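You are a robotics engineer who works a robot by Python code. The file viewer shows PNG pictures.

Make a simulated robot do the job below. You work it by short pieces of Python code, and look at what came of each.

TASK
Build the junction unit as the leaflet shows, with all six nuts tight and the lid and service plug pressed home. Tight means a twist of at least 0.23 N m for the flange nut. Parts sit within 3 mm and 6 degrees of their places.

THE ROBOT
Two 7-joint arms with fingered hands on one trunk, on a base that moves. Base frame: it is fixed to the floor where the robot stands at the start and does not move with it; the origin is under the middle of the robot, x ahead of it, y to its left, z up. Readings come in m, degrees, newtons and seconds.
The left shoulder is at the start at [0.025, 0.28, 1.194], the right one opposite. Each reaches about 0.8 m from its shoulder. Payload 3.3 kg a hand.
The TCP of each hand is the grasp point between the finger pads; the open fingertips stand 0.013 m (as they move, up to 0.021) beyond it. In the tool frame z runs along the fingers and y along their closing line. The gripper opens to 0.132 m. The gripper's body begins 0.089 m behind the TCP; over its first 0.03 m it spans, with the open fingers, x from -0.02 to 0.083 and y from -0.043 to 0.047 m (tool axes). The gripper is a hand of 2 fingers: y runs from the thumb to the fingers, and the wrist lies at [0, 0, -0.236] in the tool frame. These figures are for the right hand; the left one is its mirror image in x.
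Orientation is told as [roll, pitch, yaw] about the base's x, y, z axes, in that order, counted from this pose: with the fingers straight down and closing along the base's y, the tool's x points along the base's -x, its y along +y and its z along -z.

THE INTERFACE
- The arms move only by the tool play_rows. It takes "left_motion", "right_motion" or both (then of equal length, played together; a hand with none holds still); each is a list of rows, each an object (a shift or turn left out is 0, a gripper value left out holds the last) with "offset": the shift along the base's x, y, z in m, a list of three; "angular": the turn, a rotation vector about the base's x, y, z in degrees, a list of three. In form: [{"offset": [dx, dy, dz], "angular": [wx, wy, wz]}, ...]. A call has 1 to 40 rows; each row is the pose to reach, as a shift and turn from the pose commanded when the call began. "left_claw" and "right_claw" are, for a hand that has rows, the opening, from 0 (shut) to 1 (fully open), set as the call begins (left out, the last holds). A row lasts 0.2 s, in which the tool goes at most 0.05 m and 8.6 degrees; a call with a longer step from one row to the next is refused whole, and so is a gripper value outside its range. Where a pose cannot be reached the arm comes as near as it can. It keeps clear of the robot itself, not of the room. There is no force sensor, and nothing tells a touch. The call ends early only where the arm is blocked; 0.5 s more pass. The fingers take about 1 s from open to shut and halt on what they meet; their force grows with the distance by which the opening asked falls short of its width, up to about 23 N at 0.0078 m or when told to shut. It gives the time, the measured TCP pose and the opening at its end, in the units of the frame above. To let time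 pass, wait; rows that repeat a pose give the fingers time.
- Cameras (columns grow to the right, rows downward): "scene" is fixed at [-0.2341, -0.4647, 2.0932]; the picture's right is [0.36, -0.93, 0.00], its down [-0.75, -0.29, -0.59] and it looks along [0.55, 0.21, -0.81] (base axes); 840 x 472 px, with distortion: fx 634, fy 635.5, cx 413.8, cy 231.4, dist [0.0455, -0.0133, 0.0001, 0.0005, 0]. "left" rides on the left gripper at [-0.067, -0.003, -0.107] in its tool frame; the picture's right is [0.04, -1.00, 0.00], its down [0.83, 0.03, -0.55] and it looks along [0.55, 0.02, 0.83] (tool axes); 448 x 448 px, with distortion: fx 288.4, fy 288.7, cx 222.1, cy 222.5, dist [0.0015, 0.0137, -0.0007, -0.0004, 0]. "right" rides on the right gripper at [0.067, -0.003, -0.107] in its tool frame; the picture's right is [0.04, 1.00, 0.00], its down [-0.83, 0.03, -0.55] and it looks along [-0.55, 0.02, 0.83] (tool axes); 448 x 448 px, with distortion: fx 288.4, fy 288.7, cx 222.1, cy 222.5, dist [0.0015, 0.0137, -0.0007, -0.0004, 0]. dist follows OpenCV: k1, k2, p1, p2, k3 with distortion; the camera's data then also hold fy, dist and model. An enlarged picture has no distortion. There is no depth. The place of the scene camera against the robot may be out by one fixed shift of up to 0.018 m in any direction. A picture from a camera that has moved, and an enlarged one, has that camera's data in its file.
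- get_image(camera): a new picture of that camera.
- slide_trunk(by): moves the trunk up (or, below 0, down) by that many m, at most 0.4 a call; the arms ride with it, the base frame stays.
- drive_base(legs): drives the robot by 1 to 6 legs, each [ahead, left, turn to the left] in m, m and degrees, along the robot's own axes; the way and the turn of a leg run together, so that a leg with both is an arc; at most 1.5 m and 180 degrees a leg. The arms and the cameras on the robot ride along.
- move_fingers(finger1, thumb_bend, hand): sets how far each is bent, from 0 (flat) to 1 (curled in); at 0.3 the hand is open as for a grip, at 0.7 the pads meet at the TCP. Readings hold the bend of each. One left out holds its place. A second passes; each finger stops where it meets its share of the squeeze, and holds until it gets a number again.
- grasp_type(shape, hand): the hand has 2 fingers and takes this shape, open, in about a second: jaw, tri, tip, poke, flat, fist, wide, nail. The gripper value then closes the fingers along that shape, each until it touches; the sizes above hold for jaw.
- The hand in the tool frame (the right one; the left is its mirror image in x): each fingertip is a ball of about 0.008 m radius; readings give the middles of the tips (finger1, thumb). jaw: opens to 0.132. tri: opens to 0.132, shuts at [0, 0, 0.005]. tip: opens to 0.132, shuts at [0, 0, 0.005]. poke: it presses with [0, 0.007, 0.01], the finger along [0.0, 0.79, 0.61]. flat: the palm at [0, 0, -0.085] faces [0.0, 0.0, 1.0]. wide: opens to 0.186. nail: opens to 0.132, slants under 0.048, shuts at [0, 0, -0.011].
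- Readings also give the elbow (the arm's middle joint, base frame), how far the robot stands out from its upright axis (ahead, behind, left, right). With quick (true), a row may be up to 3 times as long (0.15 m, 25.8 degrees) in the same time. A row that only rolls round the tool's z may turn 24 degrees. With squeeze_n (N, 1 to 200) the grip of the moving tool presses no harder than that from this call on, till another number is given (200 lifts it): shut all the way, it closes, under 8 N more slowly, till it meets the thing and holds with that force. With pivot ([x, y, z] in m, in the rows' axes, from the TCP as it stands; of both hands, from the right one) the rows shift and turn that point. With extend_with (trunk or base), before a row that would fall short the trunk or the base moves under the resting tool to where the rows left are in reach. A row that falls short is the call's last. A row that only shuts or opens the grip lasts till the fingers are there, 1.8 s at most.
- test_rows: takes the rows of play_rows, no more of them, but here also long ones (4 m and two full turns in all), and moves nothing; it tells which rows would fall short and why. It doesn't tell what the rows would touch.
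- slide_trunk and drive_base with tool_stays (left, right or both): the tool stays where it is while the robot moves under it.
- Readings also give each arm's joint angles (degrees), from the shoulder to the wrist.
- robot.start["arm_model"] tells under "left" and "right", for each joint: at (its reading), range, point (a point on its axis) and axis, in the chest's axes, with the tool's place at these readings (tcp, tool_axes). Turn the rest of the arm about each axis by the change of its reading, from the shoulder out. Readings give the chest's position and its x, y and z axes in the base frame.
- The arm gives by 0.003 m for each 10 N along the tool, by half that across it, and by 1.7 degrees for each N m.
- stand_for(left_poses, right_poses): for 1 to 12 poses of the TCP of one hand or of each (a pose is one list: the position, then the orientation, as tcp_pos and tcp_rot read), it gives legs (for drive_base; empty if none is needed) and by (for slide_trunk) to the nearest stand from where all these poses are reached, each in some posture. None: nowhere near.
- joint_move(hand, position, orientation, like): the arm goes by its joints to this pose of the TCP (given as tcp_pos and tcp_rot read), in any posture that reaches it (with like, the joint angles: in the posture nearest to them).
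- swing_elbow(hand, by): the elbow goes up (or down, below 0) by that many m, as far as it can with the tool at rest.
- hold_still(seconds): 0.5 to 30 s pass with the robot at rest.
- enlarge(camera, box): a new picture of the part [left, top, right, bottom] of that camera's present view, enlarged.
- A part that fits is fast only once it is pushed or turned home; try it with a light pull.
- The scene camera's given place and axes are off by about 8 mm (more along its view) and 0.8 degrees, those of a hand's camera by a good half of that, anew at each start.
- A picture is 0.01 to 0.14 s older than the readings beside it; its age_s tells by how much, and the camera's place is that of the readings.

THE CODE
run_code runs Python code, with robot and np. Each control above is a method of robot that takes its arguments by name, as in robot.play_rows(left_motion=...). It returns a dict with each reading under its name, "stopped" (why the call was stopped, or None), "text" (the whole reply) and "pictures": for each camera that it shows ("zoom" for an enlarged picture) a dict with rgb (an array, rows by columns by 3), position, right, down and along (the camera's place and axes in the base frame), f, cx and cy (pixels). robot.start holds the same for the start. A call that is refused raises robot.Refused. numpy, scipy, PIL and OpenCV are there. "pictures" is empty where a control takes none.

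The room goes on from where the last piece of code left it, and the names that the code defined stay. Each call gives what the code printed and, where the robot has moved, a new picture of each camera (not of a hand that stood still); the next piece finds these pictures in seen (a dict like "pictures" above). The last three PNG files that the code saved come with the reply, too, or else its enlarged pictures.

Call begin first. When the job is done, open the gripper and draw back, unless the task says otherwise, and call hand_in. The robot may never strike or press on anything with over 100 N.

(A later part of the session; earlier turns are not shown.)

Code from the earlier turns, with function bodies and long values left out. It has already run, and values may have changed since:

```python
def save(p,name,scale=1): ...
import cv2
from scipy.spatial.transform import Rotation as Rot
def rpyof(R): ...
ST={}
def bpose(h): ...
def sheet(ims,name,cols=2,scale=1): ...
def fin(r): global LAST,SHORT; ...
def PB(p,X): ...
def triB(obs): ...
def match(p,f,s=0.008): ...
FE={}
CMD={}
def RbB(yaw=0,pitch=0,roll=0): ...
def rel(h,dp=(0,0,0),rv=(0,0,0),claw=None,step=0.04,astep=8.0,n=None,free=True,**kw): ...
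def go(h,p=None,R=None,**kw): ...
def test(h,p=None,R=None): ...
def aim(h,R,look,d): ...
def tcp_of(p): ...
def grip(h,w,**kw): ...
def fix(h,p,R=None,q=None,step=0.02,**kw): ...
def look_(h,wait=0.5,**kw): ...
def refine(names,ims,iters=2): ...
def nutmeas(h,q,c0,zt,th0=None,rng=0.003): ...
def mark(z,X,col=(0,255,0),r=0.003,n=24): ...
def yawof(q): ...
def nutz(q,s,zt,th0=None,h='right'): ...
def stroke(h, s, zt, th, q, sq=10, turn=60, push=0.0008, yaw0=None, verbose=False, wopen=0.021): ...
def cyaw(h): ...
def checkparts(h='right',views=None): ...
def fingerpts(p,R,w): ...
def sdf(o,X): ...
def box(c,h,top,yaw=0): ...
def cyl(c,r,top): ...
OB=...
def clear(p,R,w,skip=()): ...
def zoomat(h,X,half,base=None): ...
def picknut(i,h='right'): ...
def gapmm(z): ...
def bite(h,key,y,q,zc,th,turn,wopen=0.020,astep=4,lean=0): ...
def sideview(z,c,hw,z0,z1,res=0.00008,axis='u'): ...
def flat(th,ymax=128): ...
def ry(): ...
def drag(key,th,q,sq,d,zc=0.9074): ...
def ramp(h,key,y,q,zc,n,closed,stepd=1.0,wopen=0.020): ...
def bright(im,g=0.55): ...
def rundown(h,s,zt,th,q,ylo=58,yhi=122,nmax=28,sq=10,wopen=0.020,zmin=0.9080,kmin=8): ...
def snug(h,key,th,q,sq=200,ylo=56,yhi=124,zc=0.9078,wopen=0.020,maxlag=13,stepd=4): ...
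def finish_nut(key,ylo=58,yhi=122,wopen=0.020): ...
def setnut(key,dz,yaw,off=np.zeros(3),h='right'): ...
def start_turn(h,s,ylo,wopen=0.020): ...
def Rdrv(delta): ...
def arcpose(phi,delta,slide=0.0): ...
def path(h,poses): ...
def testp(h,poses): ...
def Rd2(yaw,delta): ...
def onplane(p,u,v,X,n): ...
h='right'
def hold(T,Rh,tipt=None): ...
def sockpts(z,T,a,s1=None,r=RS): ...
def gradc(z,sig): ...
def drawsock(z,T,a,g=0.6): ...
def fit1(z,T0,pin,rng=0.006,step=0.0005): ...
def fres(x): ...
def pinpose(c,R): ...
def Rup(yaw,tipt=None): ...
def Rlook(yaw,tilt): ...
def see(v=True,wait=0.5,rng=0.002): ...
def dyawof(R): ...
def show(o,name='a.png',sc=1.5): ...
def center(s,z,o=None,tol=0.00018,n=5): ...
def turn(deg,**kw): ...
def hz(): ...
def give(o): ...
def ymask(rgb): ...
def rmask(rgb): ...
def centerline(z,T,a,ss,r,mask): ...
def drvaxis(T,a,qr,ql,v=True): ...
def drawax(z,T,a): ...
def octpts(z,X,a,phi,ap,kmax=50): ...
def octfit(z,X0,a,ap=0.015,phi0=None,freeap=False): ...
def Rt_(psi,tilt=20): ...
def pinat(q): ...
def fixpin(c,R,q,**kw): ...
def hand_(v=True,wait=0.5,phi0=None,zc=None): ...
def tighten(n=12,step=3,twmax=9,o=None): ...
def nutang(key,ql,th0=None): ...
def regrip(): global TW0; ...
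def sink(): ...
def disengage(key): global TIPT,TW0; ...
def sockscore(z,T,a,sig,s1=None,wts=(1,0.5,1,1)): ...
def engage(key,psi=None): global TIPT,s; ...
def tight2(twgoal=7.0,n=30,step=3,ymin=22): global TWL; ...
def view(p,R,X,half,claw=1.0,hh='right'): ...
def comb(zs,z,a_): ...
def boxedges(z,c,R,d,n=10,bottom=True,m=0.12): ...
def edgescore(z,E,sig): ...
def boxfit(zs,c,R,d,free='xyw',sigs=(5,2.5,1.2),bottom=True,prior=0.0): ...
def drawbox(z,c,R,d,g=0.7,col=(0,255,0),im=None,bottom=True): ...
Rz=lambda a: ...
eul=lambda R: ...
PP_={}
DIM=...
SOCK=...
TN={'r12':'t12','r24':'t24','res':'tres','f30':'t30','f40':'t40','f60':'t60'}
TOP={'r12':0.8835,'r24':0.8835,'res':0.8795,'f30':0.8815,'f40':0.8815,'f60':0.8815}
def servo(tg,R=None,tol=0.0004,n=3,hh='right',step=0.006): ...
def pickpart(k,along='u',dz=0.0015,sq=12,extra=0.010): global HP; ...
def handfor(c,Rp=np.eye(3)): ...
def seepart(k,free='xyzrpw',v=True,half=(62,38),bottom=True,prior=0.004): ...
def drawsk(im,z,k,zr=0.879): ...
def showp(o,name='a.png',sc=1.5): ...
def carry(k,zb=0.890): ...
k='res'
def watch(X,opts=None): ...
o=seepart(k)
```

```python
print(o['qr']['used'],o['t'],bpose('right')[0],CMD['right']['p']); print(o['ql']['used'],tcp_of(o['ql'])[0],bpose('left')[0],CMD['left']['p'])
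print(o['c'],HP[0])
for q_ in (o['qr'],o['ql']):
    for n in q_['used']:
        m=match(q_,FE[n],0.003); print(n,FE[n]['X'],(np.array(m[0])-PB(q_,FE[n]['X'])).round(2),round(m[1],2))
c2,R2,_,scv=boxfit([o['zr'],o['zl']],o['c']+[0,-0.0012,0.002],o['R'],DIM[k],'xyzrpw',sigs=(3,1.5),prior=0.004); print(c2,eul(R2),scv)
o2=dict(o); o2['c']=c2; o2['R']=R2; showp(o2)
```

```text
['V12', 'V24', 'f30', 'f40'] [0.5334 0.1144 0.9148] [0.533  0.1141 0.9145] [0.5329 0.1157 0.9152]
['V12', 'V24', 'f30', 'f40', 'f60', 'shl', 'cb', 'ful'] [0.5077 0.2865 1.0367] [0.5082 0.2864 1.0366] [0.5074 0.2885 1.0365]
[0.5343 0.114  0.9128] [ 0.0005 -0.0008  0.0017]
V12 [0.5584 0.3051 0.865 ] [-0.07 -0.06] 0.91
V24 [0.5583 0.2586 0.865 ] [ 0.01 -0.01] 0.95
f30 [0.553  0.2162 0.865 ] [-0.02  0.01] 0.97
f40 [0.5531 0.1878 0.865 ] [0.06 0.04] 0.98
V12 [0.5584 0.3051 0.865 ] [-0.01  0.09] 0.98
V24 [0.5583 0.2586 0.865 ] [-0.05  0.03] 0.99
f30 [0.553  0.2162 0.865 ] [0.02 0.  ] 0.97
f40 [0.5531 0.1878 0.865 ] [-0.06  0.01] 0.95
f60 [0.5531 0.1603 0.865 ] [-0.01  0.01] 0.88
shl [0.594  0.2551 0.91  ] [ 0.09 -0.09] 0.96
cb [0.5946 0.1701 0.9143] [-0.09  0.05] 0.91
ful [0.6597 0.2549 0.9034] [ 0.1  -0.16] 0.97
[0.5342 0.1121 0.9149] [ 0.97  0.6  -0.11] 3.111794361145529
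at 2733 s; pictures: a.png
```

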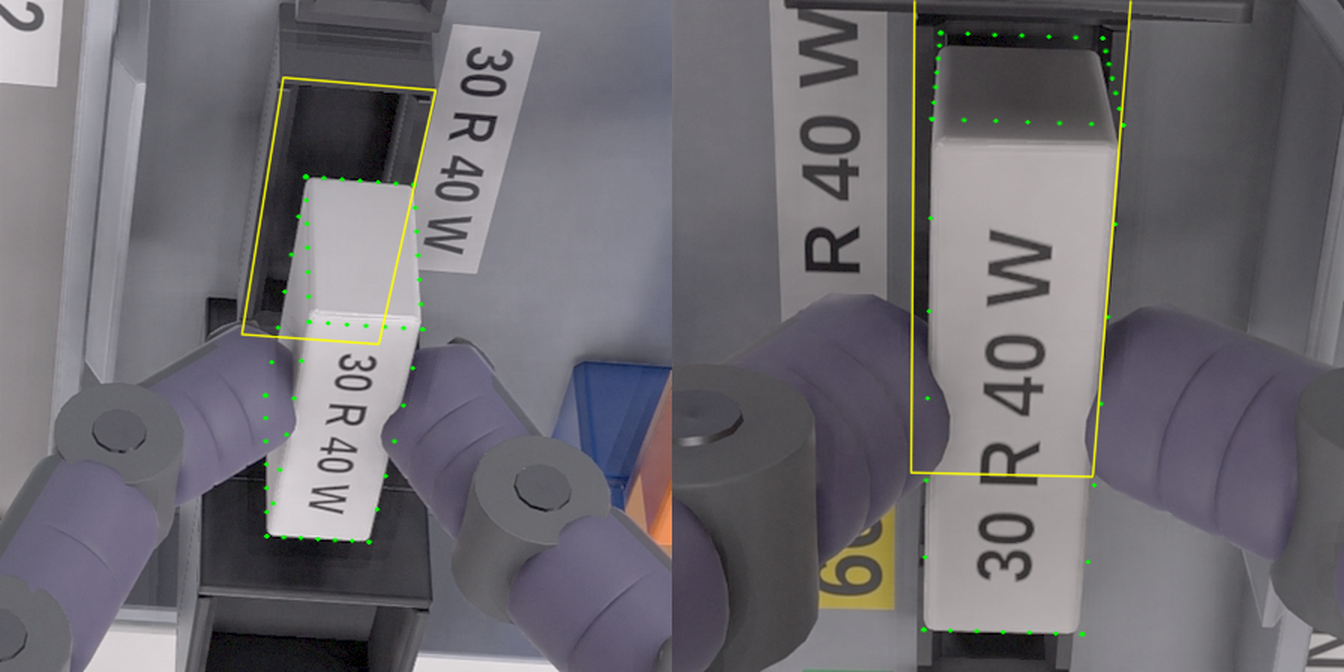

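```python
u_=lambda x,y:((x+0.5)/1.5-0.5,(y+0.5)/1.5-0.5)
CC=[]
for l,r in [((418,318),(252,631)),((312,313),(406,633)),((369,541),(259,139)),((267,537),(446,142))]:
    X,res=triB([(o['zl'],*u_(*l)),(o['zr'],*u_(*r))]); print((X*1000).round(2),res); CC.append(X)
CC=np.array(CC); print(CC.mean(0))
for z,pts,vv in [(o['zl'],[(305,179),(412,185)],CC[:2,1].mean()),(o['zr'],[(266,46),(429,49)],CC[2:,1].mean())]:
    for p_ in pts: print((onplane(z,*u_(*p_),np.array([0,vv,0]),np.array([0,1.,0]))*1000).round(2))
```

```text
[540.92 135.92 914.21] [0.28, 0.28]
[527.53 135.67 914.45] [0.05, 0.05]
[541.08  90.31 915.23] [0.08, 0.08]
[527.32  90.07 915.44] [0.18, 0.18]
[0.5342 0.113  0.9148]
[526.89 135.8  892.11]
[540.74 135.8  891.68]
[541.06  90.19 891.97]
[527.03  90.19 891.47]
at 2733 s; pictures: none, as the robot has not moved
```

```python
DV={k_:np.array(d_)-[0.0003,0.0004,0.0007] for k_,d_ in DIM.items()}
def seepart(k,v=True,half=(62,38),bottom=True,prior=0.004,update=True,rng=0.003):
    global HP
    qr=look_('right',verbose=False); ql=look_('left',wait=0,verbose=False); t,R=tcp_of(qr); c,Rp=t+R@HP[0],R@HP[1]
    X=c-[0,0,DIM[k][2]*0.5]; zr=zoomat('right',X,half[0],qr); zl=zoomat('left',X,half[1],ql); d=DV[k]
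    c1,R1,_,s1=boxfit([zr],c,Rp,d,'xyw',sigs=(3,1.5),prior=prior,bottom=bottom)
    ray=(c1-zr['C'])/np.linalg.norm(c1-zr['C']); ds=np.arange(-rng,rng+1e-9,0.0002)
    sc=[edgescore(zl,boxedges(zl,c1+ray*x,R1,d,bottom=bottom),2) for x in ds]; c1=c1+ray*ds[int(np.argmax(sc))]
    c2,R2,_,scv=boxfit([zr,zl],c1,R1,d,'xyzrpw',sigs=(2.5,1.3),prior=prior,bottom=bottom)
    b=c2-R2[:,2]*DIM[k][2]
    if v: print('n',len(qr['used']),len(ql['used']),'bottom-sock',((b[:2]-SOCK[k])*1000).round(2),'z %.4f'%b[2],'rot',eul(R2),'vs hand',((c2-c)*1000).round(2),'sc %.2f'%scv)
    if update: HP=(R.T@(c2-t),R.T@R2)
    return dict(qr=qr,ql=ql,zr=zr,zl=zl,c=c2,R=R2,b=b,t=t,Rt=R,k=k)
def showp(o,name='a.png',sc=1.5):
    sheet([drawsk(drawbox(z,o['c'],o['R'],DV[o['k']],g=0.55),z,o['k']) for z in (o['zl'],o['zr'])],name,2,sc)
HP=(o['Rt'].T@(CC.mean(0)-o['t']),o['Rt'].T@Rot.from_euler('x',-1.2,degrees=True).as_matrix())
def alignp(k,zb,o=None,tol=0.0003,n=4,rot=True):
    for it in range(n):
        o=o or seepart(k)
        e=np.r_[SOCK[k],zb]-o['b']; rv=-Rot.from_matrix(o['R']).as_rotvec(degrees=True)
        if np.abs(e[:2]).max()<tol and abs(e[2])<0.0007 and (np.abs(rv).max()<0.8 or not rot): return o
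        rv=np.where(np.abs(rv)>0.5,rv,0)*(1 if rot and it<2 else 0)
        arm=o['b']-o['t']; e=e-(Rot.from_rotvec(rv,degrees=True).apply(arm)-arm)
        rel(h,e*(1 if it==0 else 0.8),rv,free=False,step=0.004); o=None
    return seepart(k)
o=alignp(k,0.8815); showp(o)
```

```text
n 4 8 bottom-sock [ 0.61 -2.07] z 0.8909 rot [-0.75  0.4   0.17] vs hand [0.05 0.01 0.03] sc 3.54
n 4 7 bottom-sock [-0.36  0.96] z 0.8821 rot [-0.24  0.05  0.27] vs hand [-0.34  0.1  -0.  ] sc 3.53
n 4 7 bottom-sock [ 0.36 -0.05] z 0.8819 rot [-0.44 -0.02  0.21] vs hand [ 0.03  0.14 -0.12] sc 3.61
n 4 7 bottom-sock [-0.22 -0.04] z 0.8812 rot [-0.01  0.1   0.21] vs hand [-0.02  0.05 -0.41] sc 3.70
at 2737 s; pictures: scene, right, a.png
```

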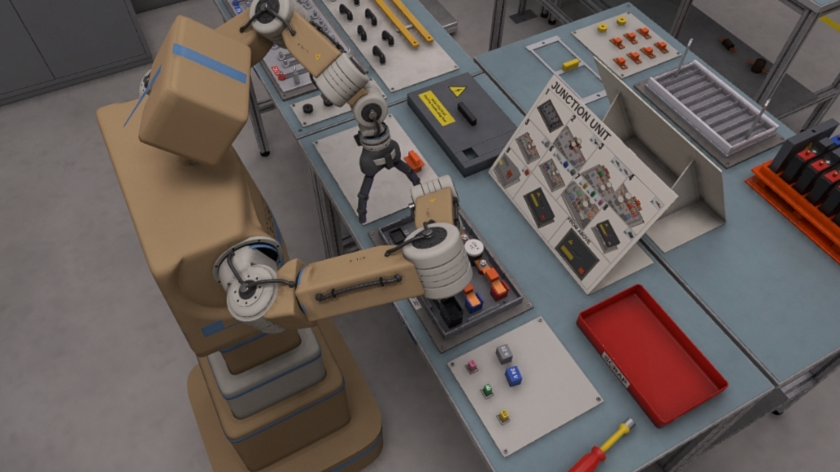

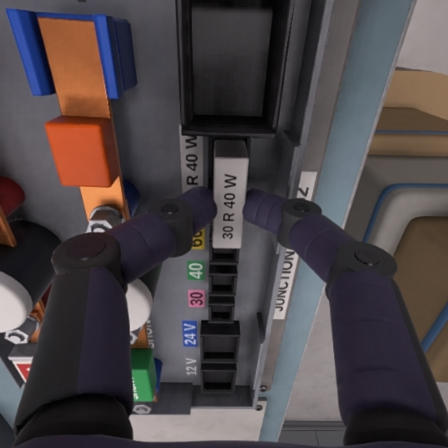

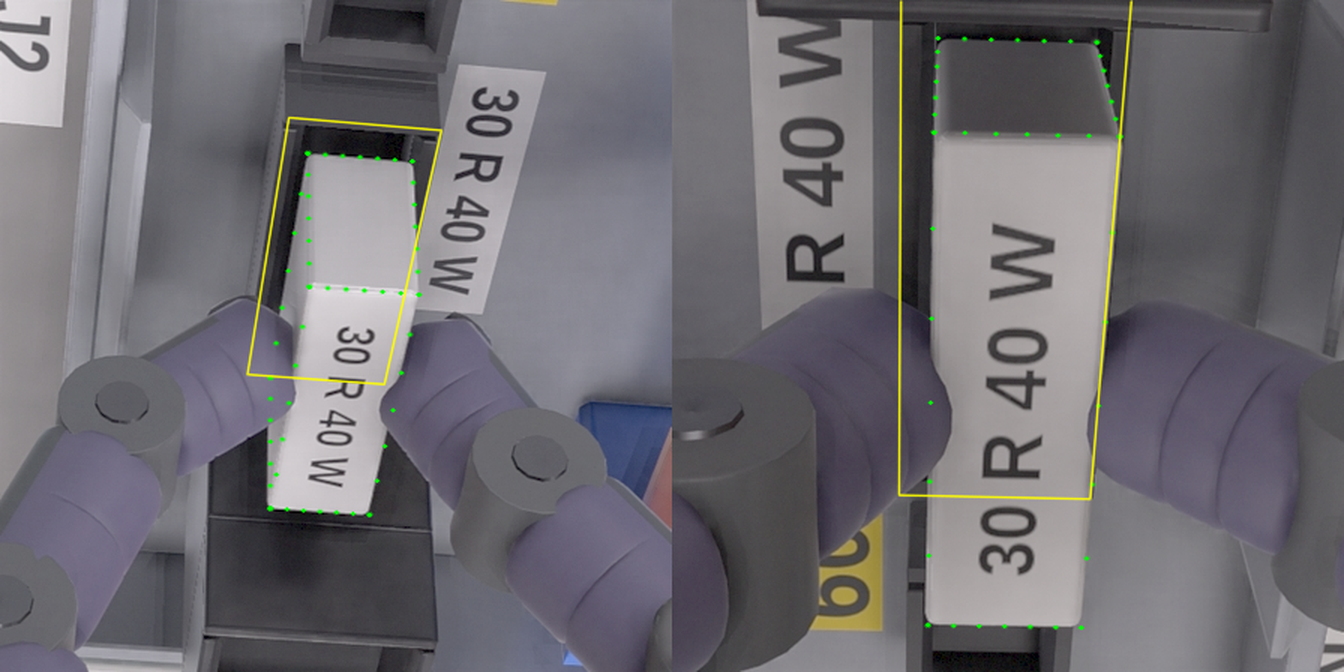

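```python
rel(h,[0,0,-0.0035],free=False,step=0.002); o=seepart(k,bottom=False,update=False,rng=0.0015); print(o['t'],clear(o['t'],o['Rt'],0.012))
rel(h,[0,0,-0.003],free=False,step=0.002); o=seepart(k,bottom=False,update=False,rng=0.0015); print(o['t'],clear(o['t'],o['Rt'],0.012)); showp(o)
```

```text
n 4 7 bottom-sock [-0.19  0.06] z 0.8775 rot [-1.5  -0.16  0.14] vs hand [-0.16  0.38 -0.27] sc 3.66
[0.5328 0.1162 0.9023] (np.float64(2.9), 'tab2')
n 4 7 bottom-sock [-0.08  0.02] z 0.8761 rot [-1.2  -1.02 -0.06] vs hand [-0.33  0.39  0.16] sc 3.77
[0.5328 0.116  0.9004] (np.float64(1.5), 'tab2')
at 2739 s; pictures: scene, right, a.png
```

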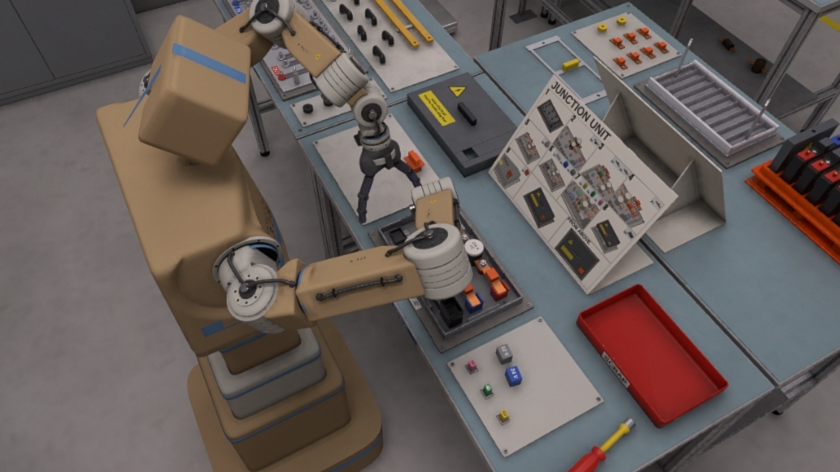

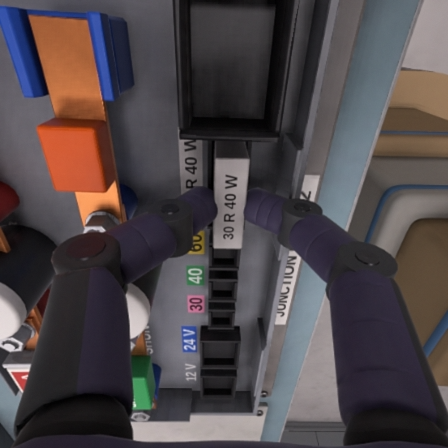

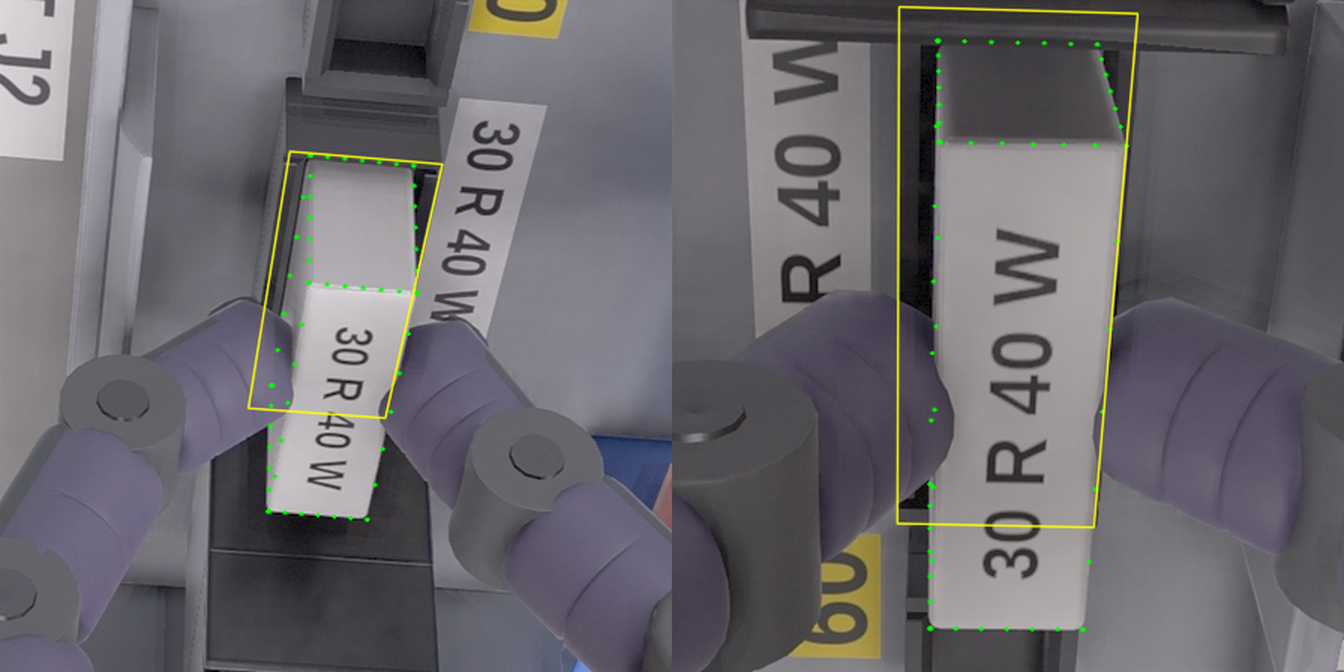

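```python
rel(h,[0,0,-0.0025],free=False,step=0.002); o=seepart(k,bottom=False,update=False,rng=0.0015); print(o['t'],CMD[h]['p'],clear(o['t'],o['Rt'],0.012),ST['right_opening']); showp(o)
z=zoomat('left',[0.51,0.115,0.897],38,o['ql']); save(bright(z['rgb']),'b.png',1.5)
```

```text
n 4 7 bottom-sock [-0.04  0.  ] z 0.8752 rot [-2.24 -1.63 -0.13] vs hand [-0.68  0.39  0.88] sc 3.75
[0.5329 0.1164 0.8988] [0.5323 0.1168 0.8961] (np.float64(0.2), 'tab2') 0.0121
at 2741 s; pictures: scene, a.png, b.png
```

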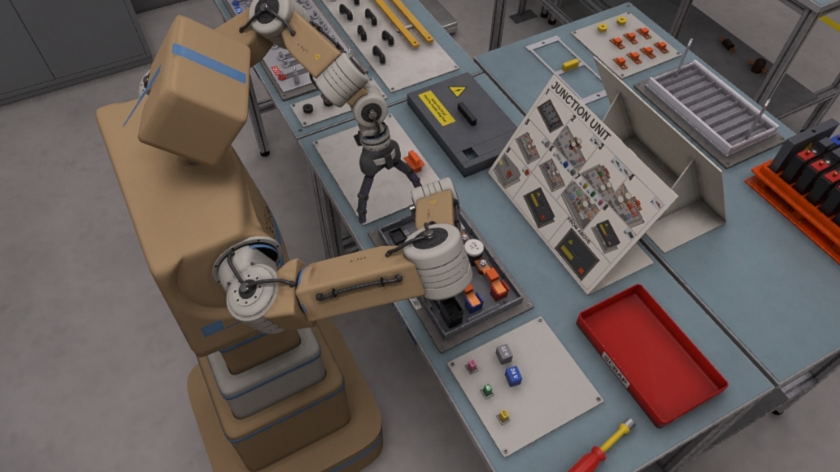

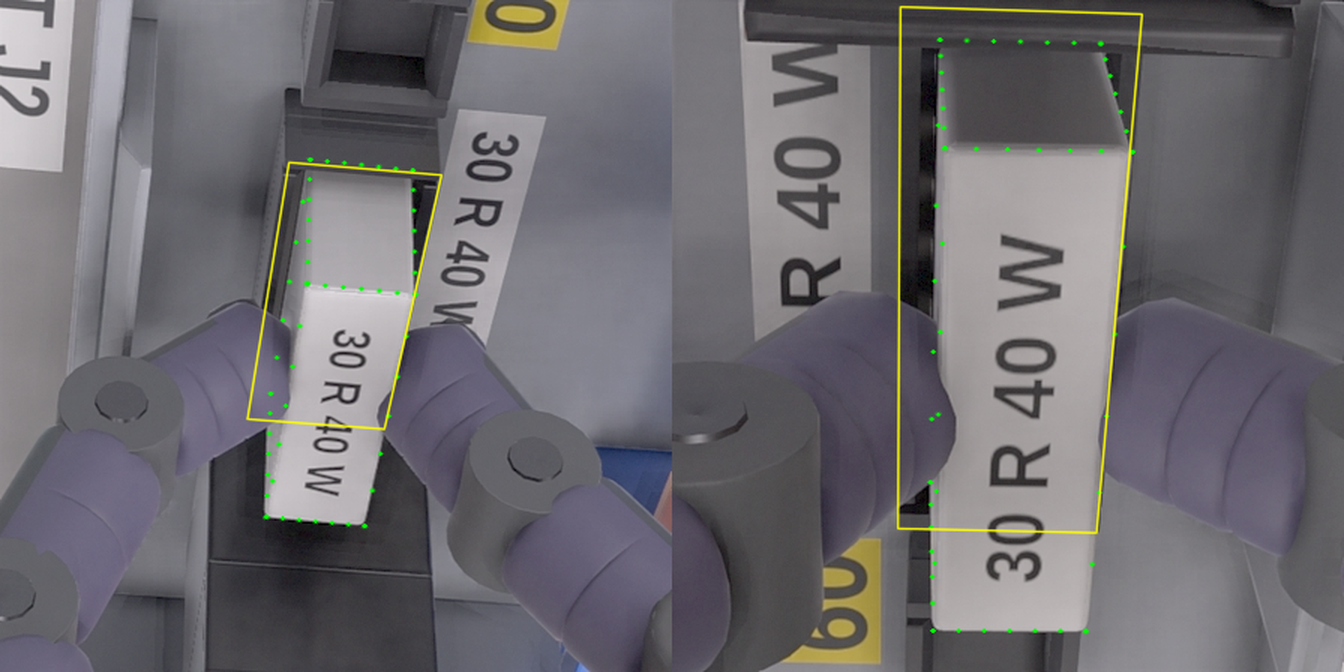

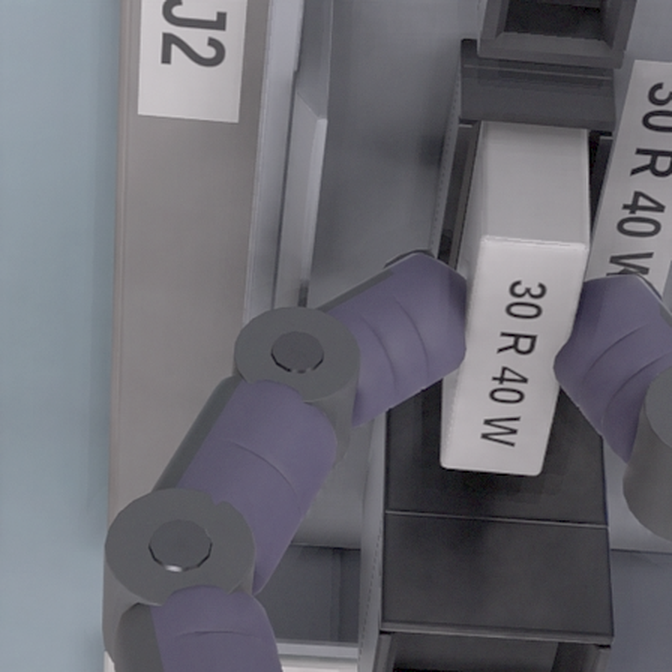

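```python
rel(h,[0,0,0.0022],free=False); grip(h,0.019); rel(h,[0.0005,0,0.02],free=False,step=0.005)
def seefix(k,top,R0=np.eye(3),v=True,rng=0.003,free='xyzrpw'):
    """pose of a part that stands in its socket"""
    qr=look_('right',verbose=False); ql=look_('left',wait=0,verbose=False); c=np.r_[SOCK[k],top]; X=c-[0,0,0.008]
    zr=zoomat('right',X,55,qr); zl=zoomat('left',X,38,ql); d=DV[k].copy(); d[2]=max(top-0.881,0.004)
    ds=np.arange(-rng,rng+1e-9,0.00025); sc=[sum(edgescore(z,boxedges(z,c+[0,0,x],R0,d,bottom=False),2.5) for z in (zl,zr)) for x in ds]; c=c+[0,0,ds[int(np.argmax(sc))]]; d[2]=max(c[2]-0.881,0.004)
    c2,R2,_,scv=boxfit([zr,zl],c,R0,d,free,sigs=(2.5,1.3),prior=0.004,bottom=False)
    if v: print('n',len(qr['used']),len(ql['used']),'top-sock',((c2[:2]-SOCK[k])*1000).round(2),'top z %.4f'%c2[2],'bottom z %.4f'%(c2[2]-DIM[k][2]),'rot',eul(R2),'sc %.2f'%scv)
    sheet([drawsk(drawbox(z,c2,R2,d,g=0.55,bottom=False),z,k) for z in (zl,zr)],'a.png',2,1.5)
    return dict(qr=qr,ql=ql,zr=zr,zl=zl,c=c2,R=R2,k=k)
o=seefix(k,0.899)
```

```text
n 4 8 top-sock [-0.83  0.96] top z 0.8991 bottom z 0.8751 rot [-2.27 -2.3   0.12] sc 3.72
at 2744 s; pictures: scene, right, a.png
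```

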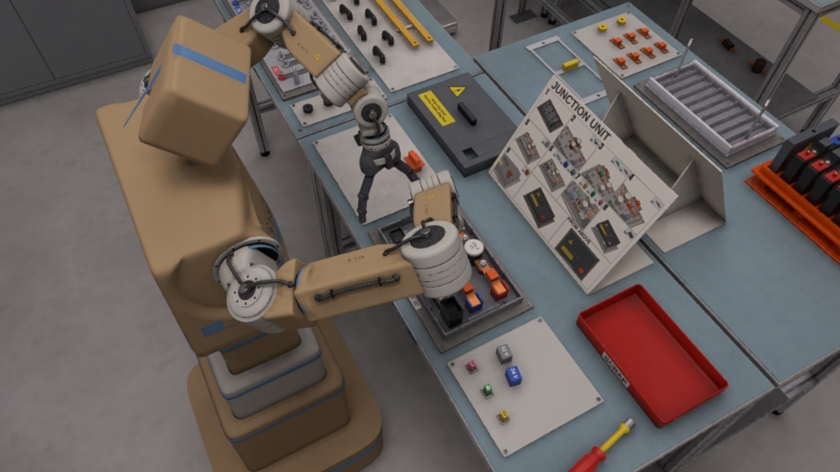

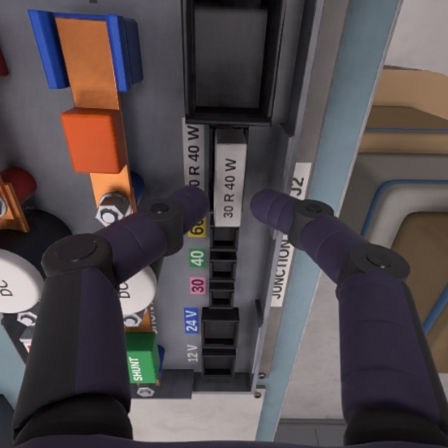

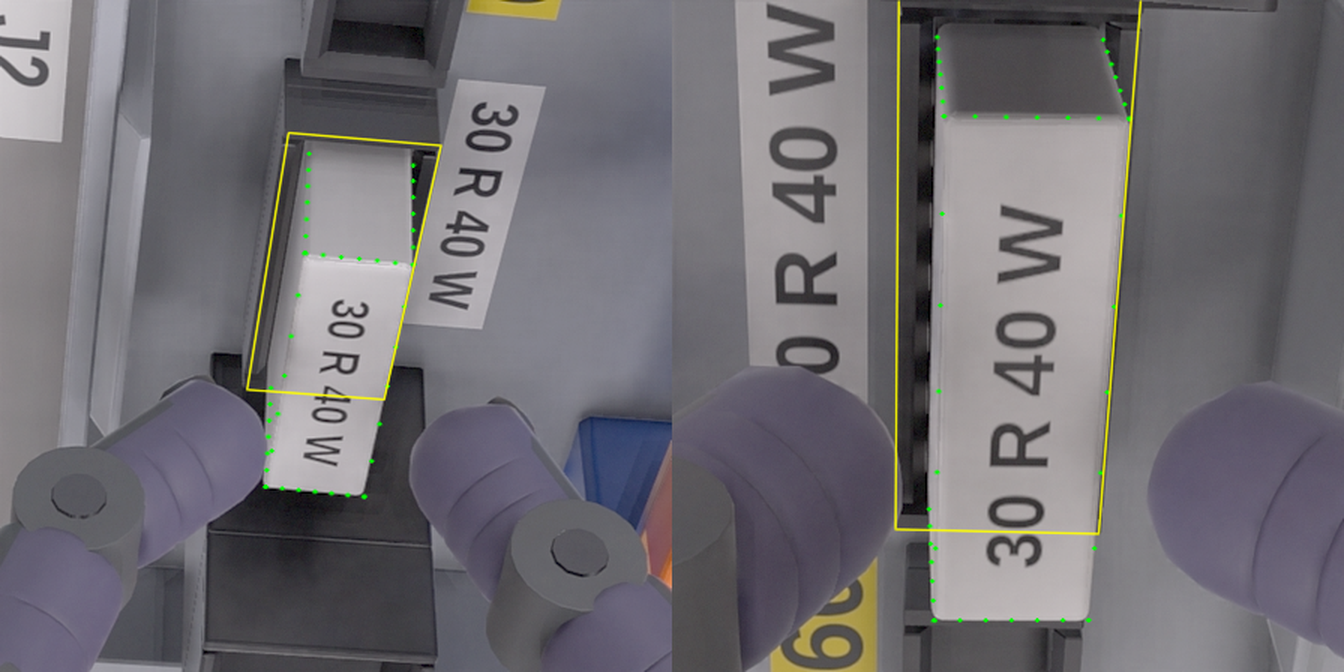

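```python
def press(xy,top,R=None,fmax=26,zmin=0.86,step=0.002,hh='right',nmax=20):
    R=RbB(90) if R is None else R
    q=look_(hh,verbose=False); t=tcp_of(q)[0]
    if t[2]<top+0.017: rel(hh,[0,0,top+0.019-t[2]],free=False,step=0.006)
    grip(hh,0,squeeze_n=200); q=look_(hh,verbose=False)
    fix(hh,[*xy,top+0.0165],R,q,step=0.006,free=False); q=servo([*xy,top+0.0165],hh=hh,tol=0.0005)
    off=tcp_of(q)[0]-CMD[hh]['p']; L=[]
    for i in range(nmax):
        rel(hh,[0,0,-step],free=False); q=look_(hh,wait=0,verbose=False); t=tcp_of(q)[0]; d=t-CMD[hh]['p']-off; F=d[2]/0.0003
        print('(z %.1f F %.0f xy %.1f %.1f op %.1f)'%((t[2]-0.013)*1000,F,*((t[:2]-xy)*1000),ST[hh+'_opening']*1000),end=' '); L.append((t[2],F))
        if F>fmax or t[2]-0.013<zmin or SHORT or np.abs(t[:2]-xy).max()>0.004: break
    print(); return q,F
q,F=press(np.array(SOCK[k])+[-0.0004,0],0.8991,zmin=0.886)
ql=look_('left',wait=0,verbose=False); z1=zoomat('left',[*SOCK[k],0.89],38,ql); save(bright(z1['rgb']),'b.png',1.5)
rel(h,[0,0,F*0.0003+0.012],free=False,step=0.005); grip(h,0.03)
o=seefix(k,0.892,rng=0.006)
```

```text
servo n 3 err mm [ 0.13  0.06 -0.29]
(z 900.4 F 0 xy 0.0 1.3 op 0.0) (z 899.6 F 4 xy 0.2 0.4 op 0.0) (z 898.8 F 8 xy 0.4 0.7 op 0.0) (z 898.3 F 13 xy 0.4 0.3 op 0.0) (z 895.4 F 10 xy 0.6 0.5 op 0.0) (z 894.8 F 15 xy 0.7 0.4 op 0.0) (z 895.0 F 22 xy 0.6 0.4 op 0.0) (z 894.9 F 29 xy 0.6 0.4 op 0.0) 
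n 5 8 top-sock [-0.24  0.33] top z 0.8940 bottom z 0.8700 rot [-0.6   0.26 -0.02] sc 4.33
at 2757 s; pictures: scene, right, b.png, a.png
```

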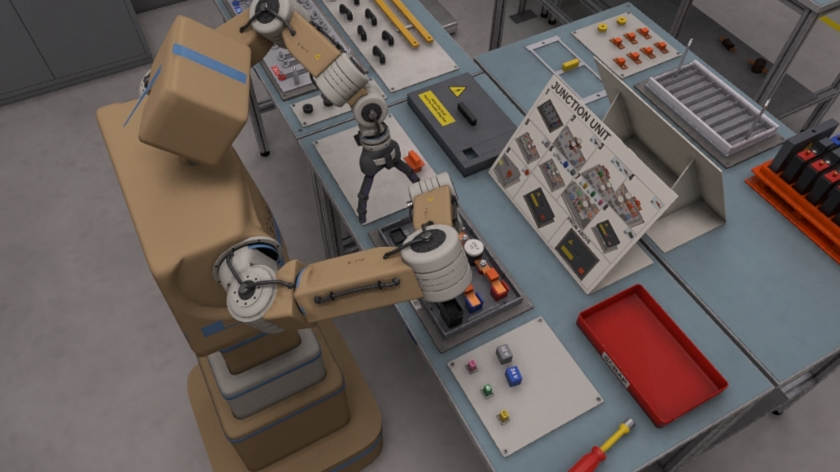

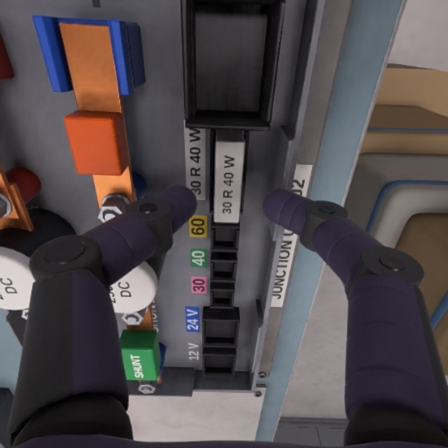

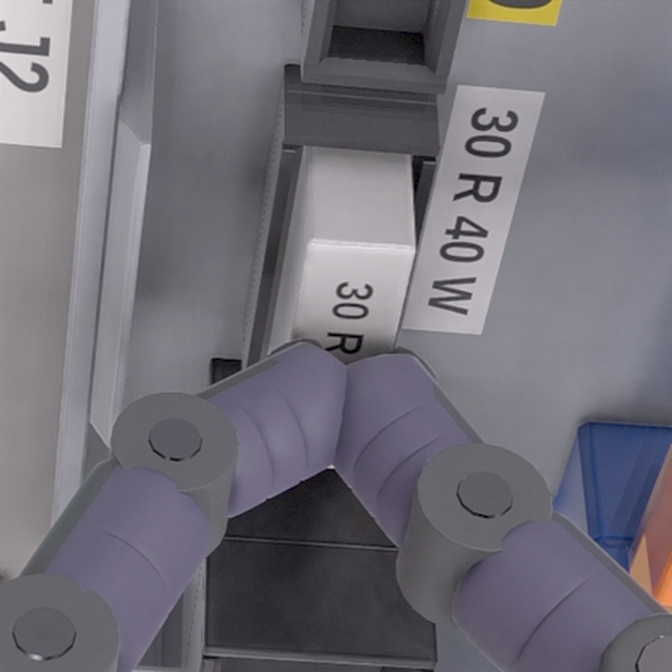

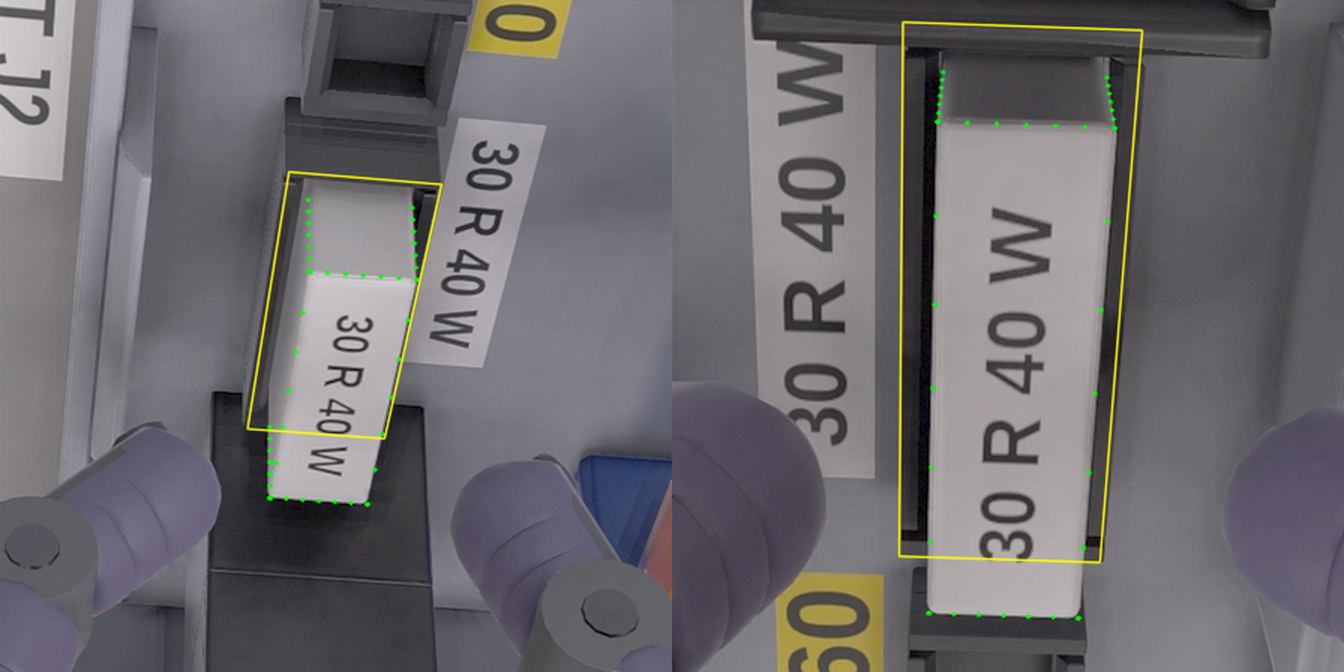

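```python
OB['res']=dict(c=np.array(SOCK['res']),h=np.array([0.007,0.023]),top=0.894,yaw=0)
def leftaway(): go('left',[0.50,0.52,1.06],Rlook(95,12))
leftaway()
k='r24'; pickpart(k,dz=0.002); HP=(HP[0],HP[1])
carry(k); watch([*SOCK[k],0.888]); o=seepart(k,half=(66,44),rng=0.004); showp(o,'b.png')
```

```text
clear (np.float64(10.3), 'f40')
servo n 4 err mm [ 0.22 -0.24 -0.1 ]
refit [-0.03  0.3   0.  ] -0.3099999999999987
servo n 2 err mm [ 0.21  0.11 -0.18]
opening 0.0189
in hand: moved [ 0.17 -0.95  0.  ] rot [  3.78  -0.31 -12.07] score 2.48 opening 0.0189
left 112 15 0.3 [0.4873 0.3812 0.9998]
n 3 1 bottom-sock [ 0.92 -1.23] z 0.8904 rot [-1.95  0.82  1.5 ] vs hand [0.15 0.3  0.47] sc 2.56
at 2780 s; pictures: scene, right, left, a.png, b.png
```

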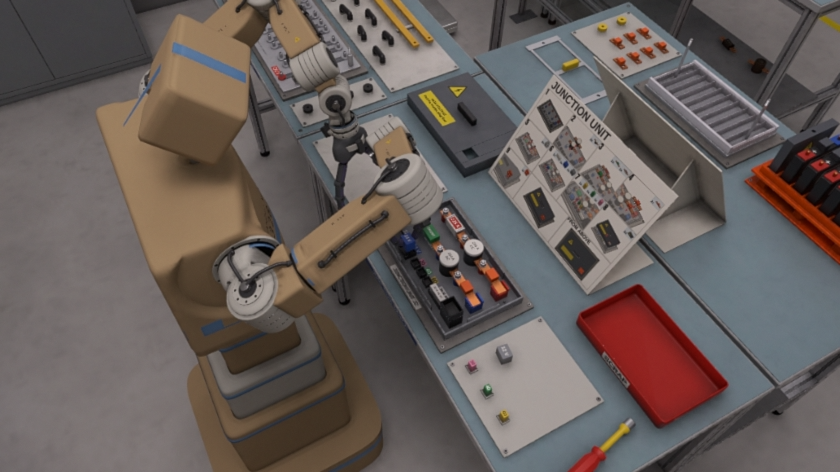

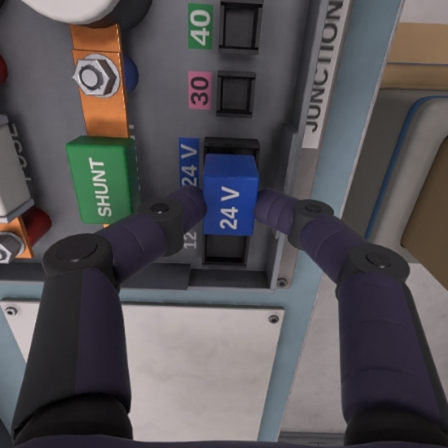

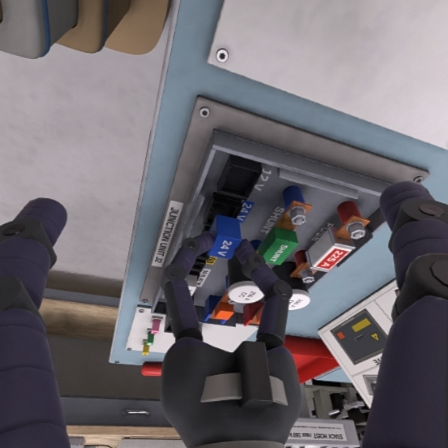

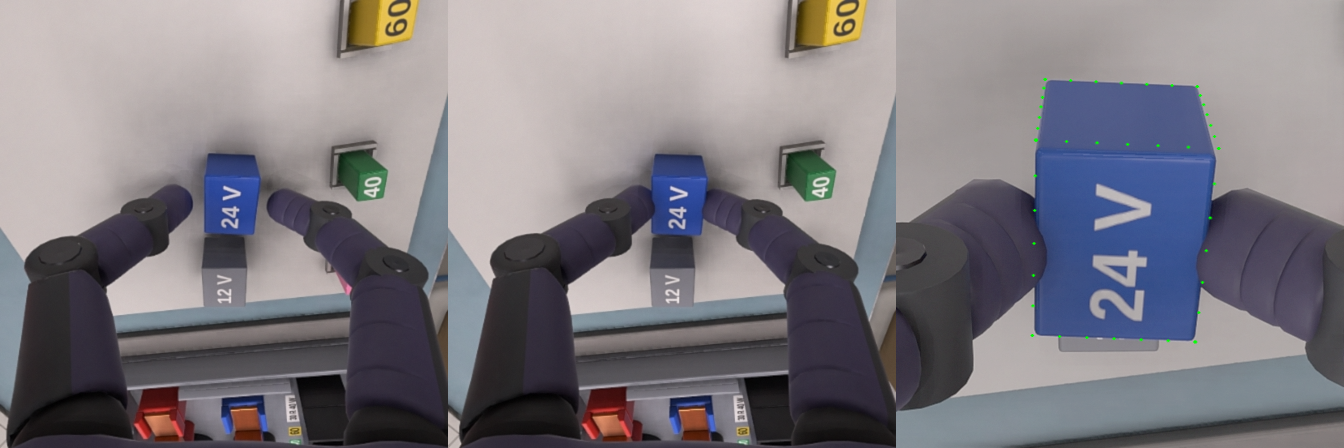

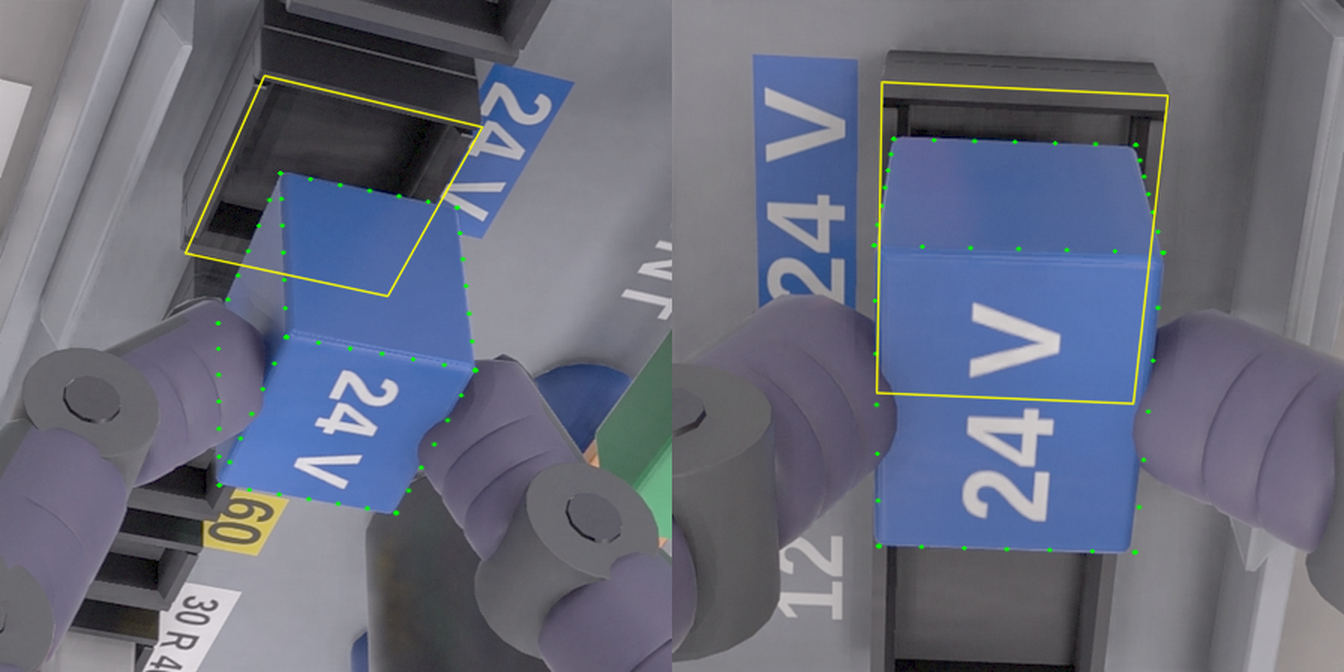

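```python
HALF=(66,44)
def alignp(k,zb,o=None,tol=0.0003,n=5,rot=True):
    for it in range(n):
        o=o or seepart(k,half=HALF)
        e=np.r_[SOCK[k],zb]-o['b']; rv=-Rot.from_matrix(o['R']).as_rotvec(degrees=True)
        if np.abs(e[:2]).max()<tol and abs(e[2])<0.0007 and (np.abs(rv).max()<0.9 or not rot): return o
        rv=np.where(np.abs(rv)>0.5,rv,0)*(1 if rot and it<3 else 0)
        arm=o['b']-o['t']; e=e-(Rot.from_rotvec(rv,degrees=True).apply(arm)-arm)
        rel(h,e*(1 if it==0 else 0.8),rv,free=False,step=0.004); o=None
    return seepart(k,half=HALF)
o=alignp(k,0.882,o); showp(o); print(rpyof(o['Rt']),o['t'],o['c'])
```

```text
n 2 1 bottom-sock [-0.88 -0.43] z 0.8811 rot [-1.49 -0.02  0.22] vs hand [ 0.03  0.45 -0.16] sc 2.70
n 2 1 bottom-sock [-0.27 -0.42] z 0.8814 rot [-0.07  0.1   0.13] vs hand [ 0.    0.05 -0.06] sc 2.73
n 2 1 bottom-sock [0.1  0.13] z 0.8820 rot [-0.08  0.21  0.26] vs hand [ 0.01  0.04 -0.03] sc 2.75
[-0.1185  0.2515 89.566 ] [0.5336 0.2586 0.9115] [0.5339 0.2584 0.91  ]
at 2784 s; pictures: scene, right, a.png
```

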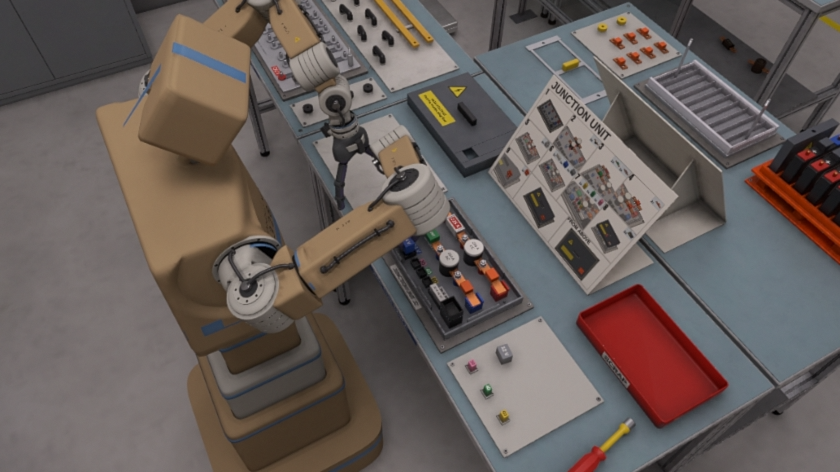

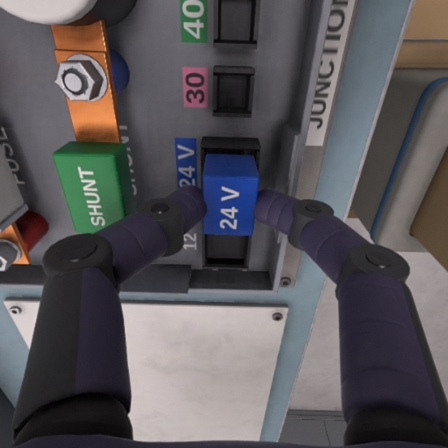

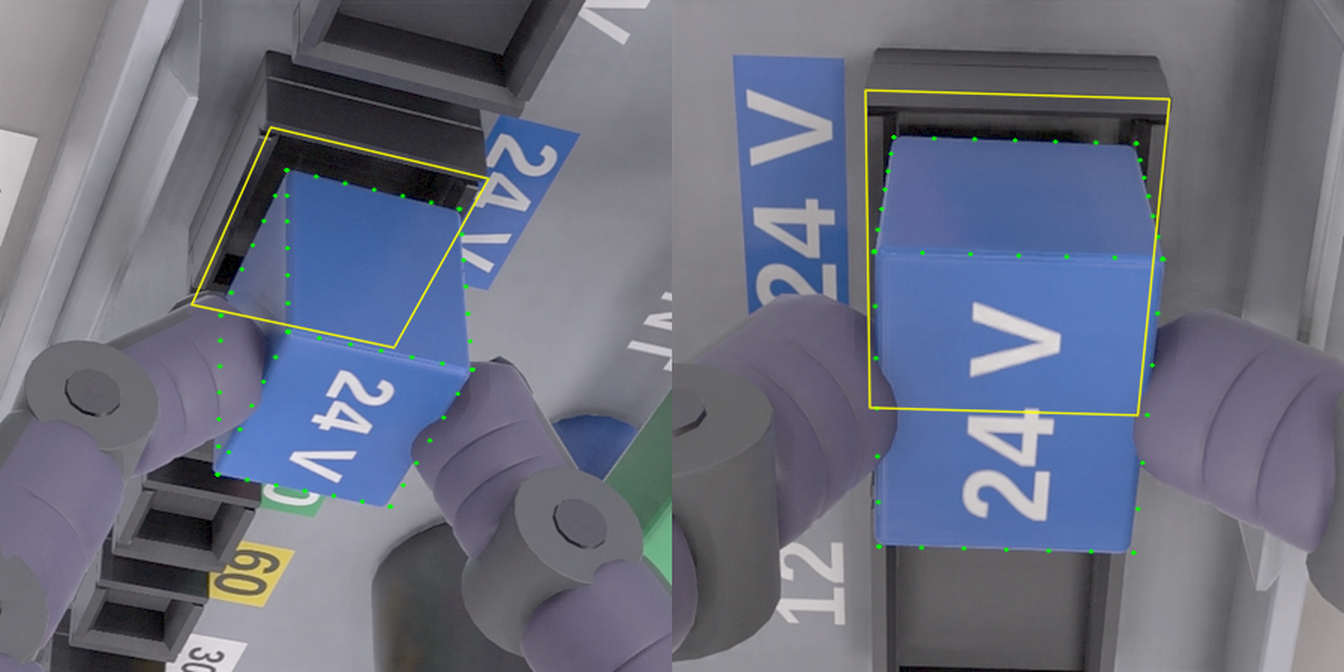

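```python
def startin(k,o,w,extra=0.004):
    rel(h,[0,0,0.8778-o['b'][2]],free=False,step=0.002); o=seepart(k,half=HALF,bottom=False,update=False,rng=0.0015)
    rel(h,[0,0,-0.0035],free=False,step=0.002); o=seepart(k,half=HALF,bottom=False,update=False,rng=0.0015); print(clear(o['t'],o['Rt'],w-0.002)); showp(o,'b.png',1)
    if o['b'][2]>0.8768 or np.abs(eul(o['R'])).max()>4: print('not in'); return None
    rel(h,[0,0,0.0006],free=False); grip(h,w+extra); rel(h,[0,0,0.02],free=False,step=0.005)
    return seefix(k,o['c'][2])
o=startin(k,o,0.024,0.003)
```

```text
n 2 1 bottom-sock [-0.23 -0.19] z 0.8780 rot [-0.46  0.    0.27] vs hand [-0.05  0.02  0.01] sc 2.42
n 2 1 bottom-sock [-0.32  0.44] z 0.8761 rot [ 0.59 -0.04  0.13] vs hand [-0.17 -0.38  0.58] sc 2.50
(np.float64(2.0), 'tab1')
n 3 1 top-sock [-0.24  0.15] top z 0.9040 bottom z 0.8760 rot [0.55 0.41 0.1 ] sc 2.69
at 2790 s; pictures: scene, right, b.png, a.png
```

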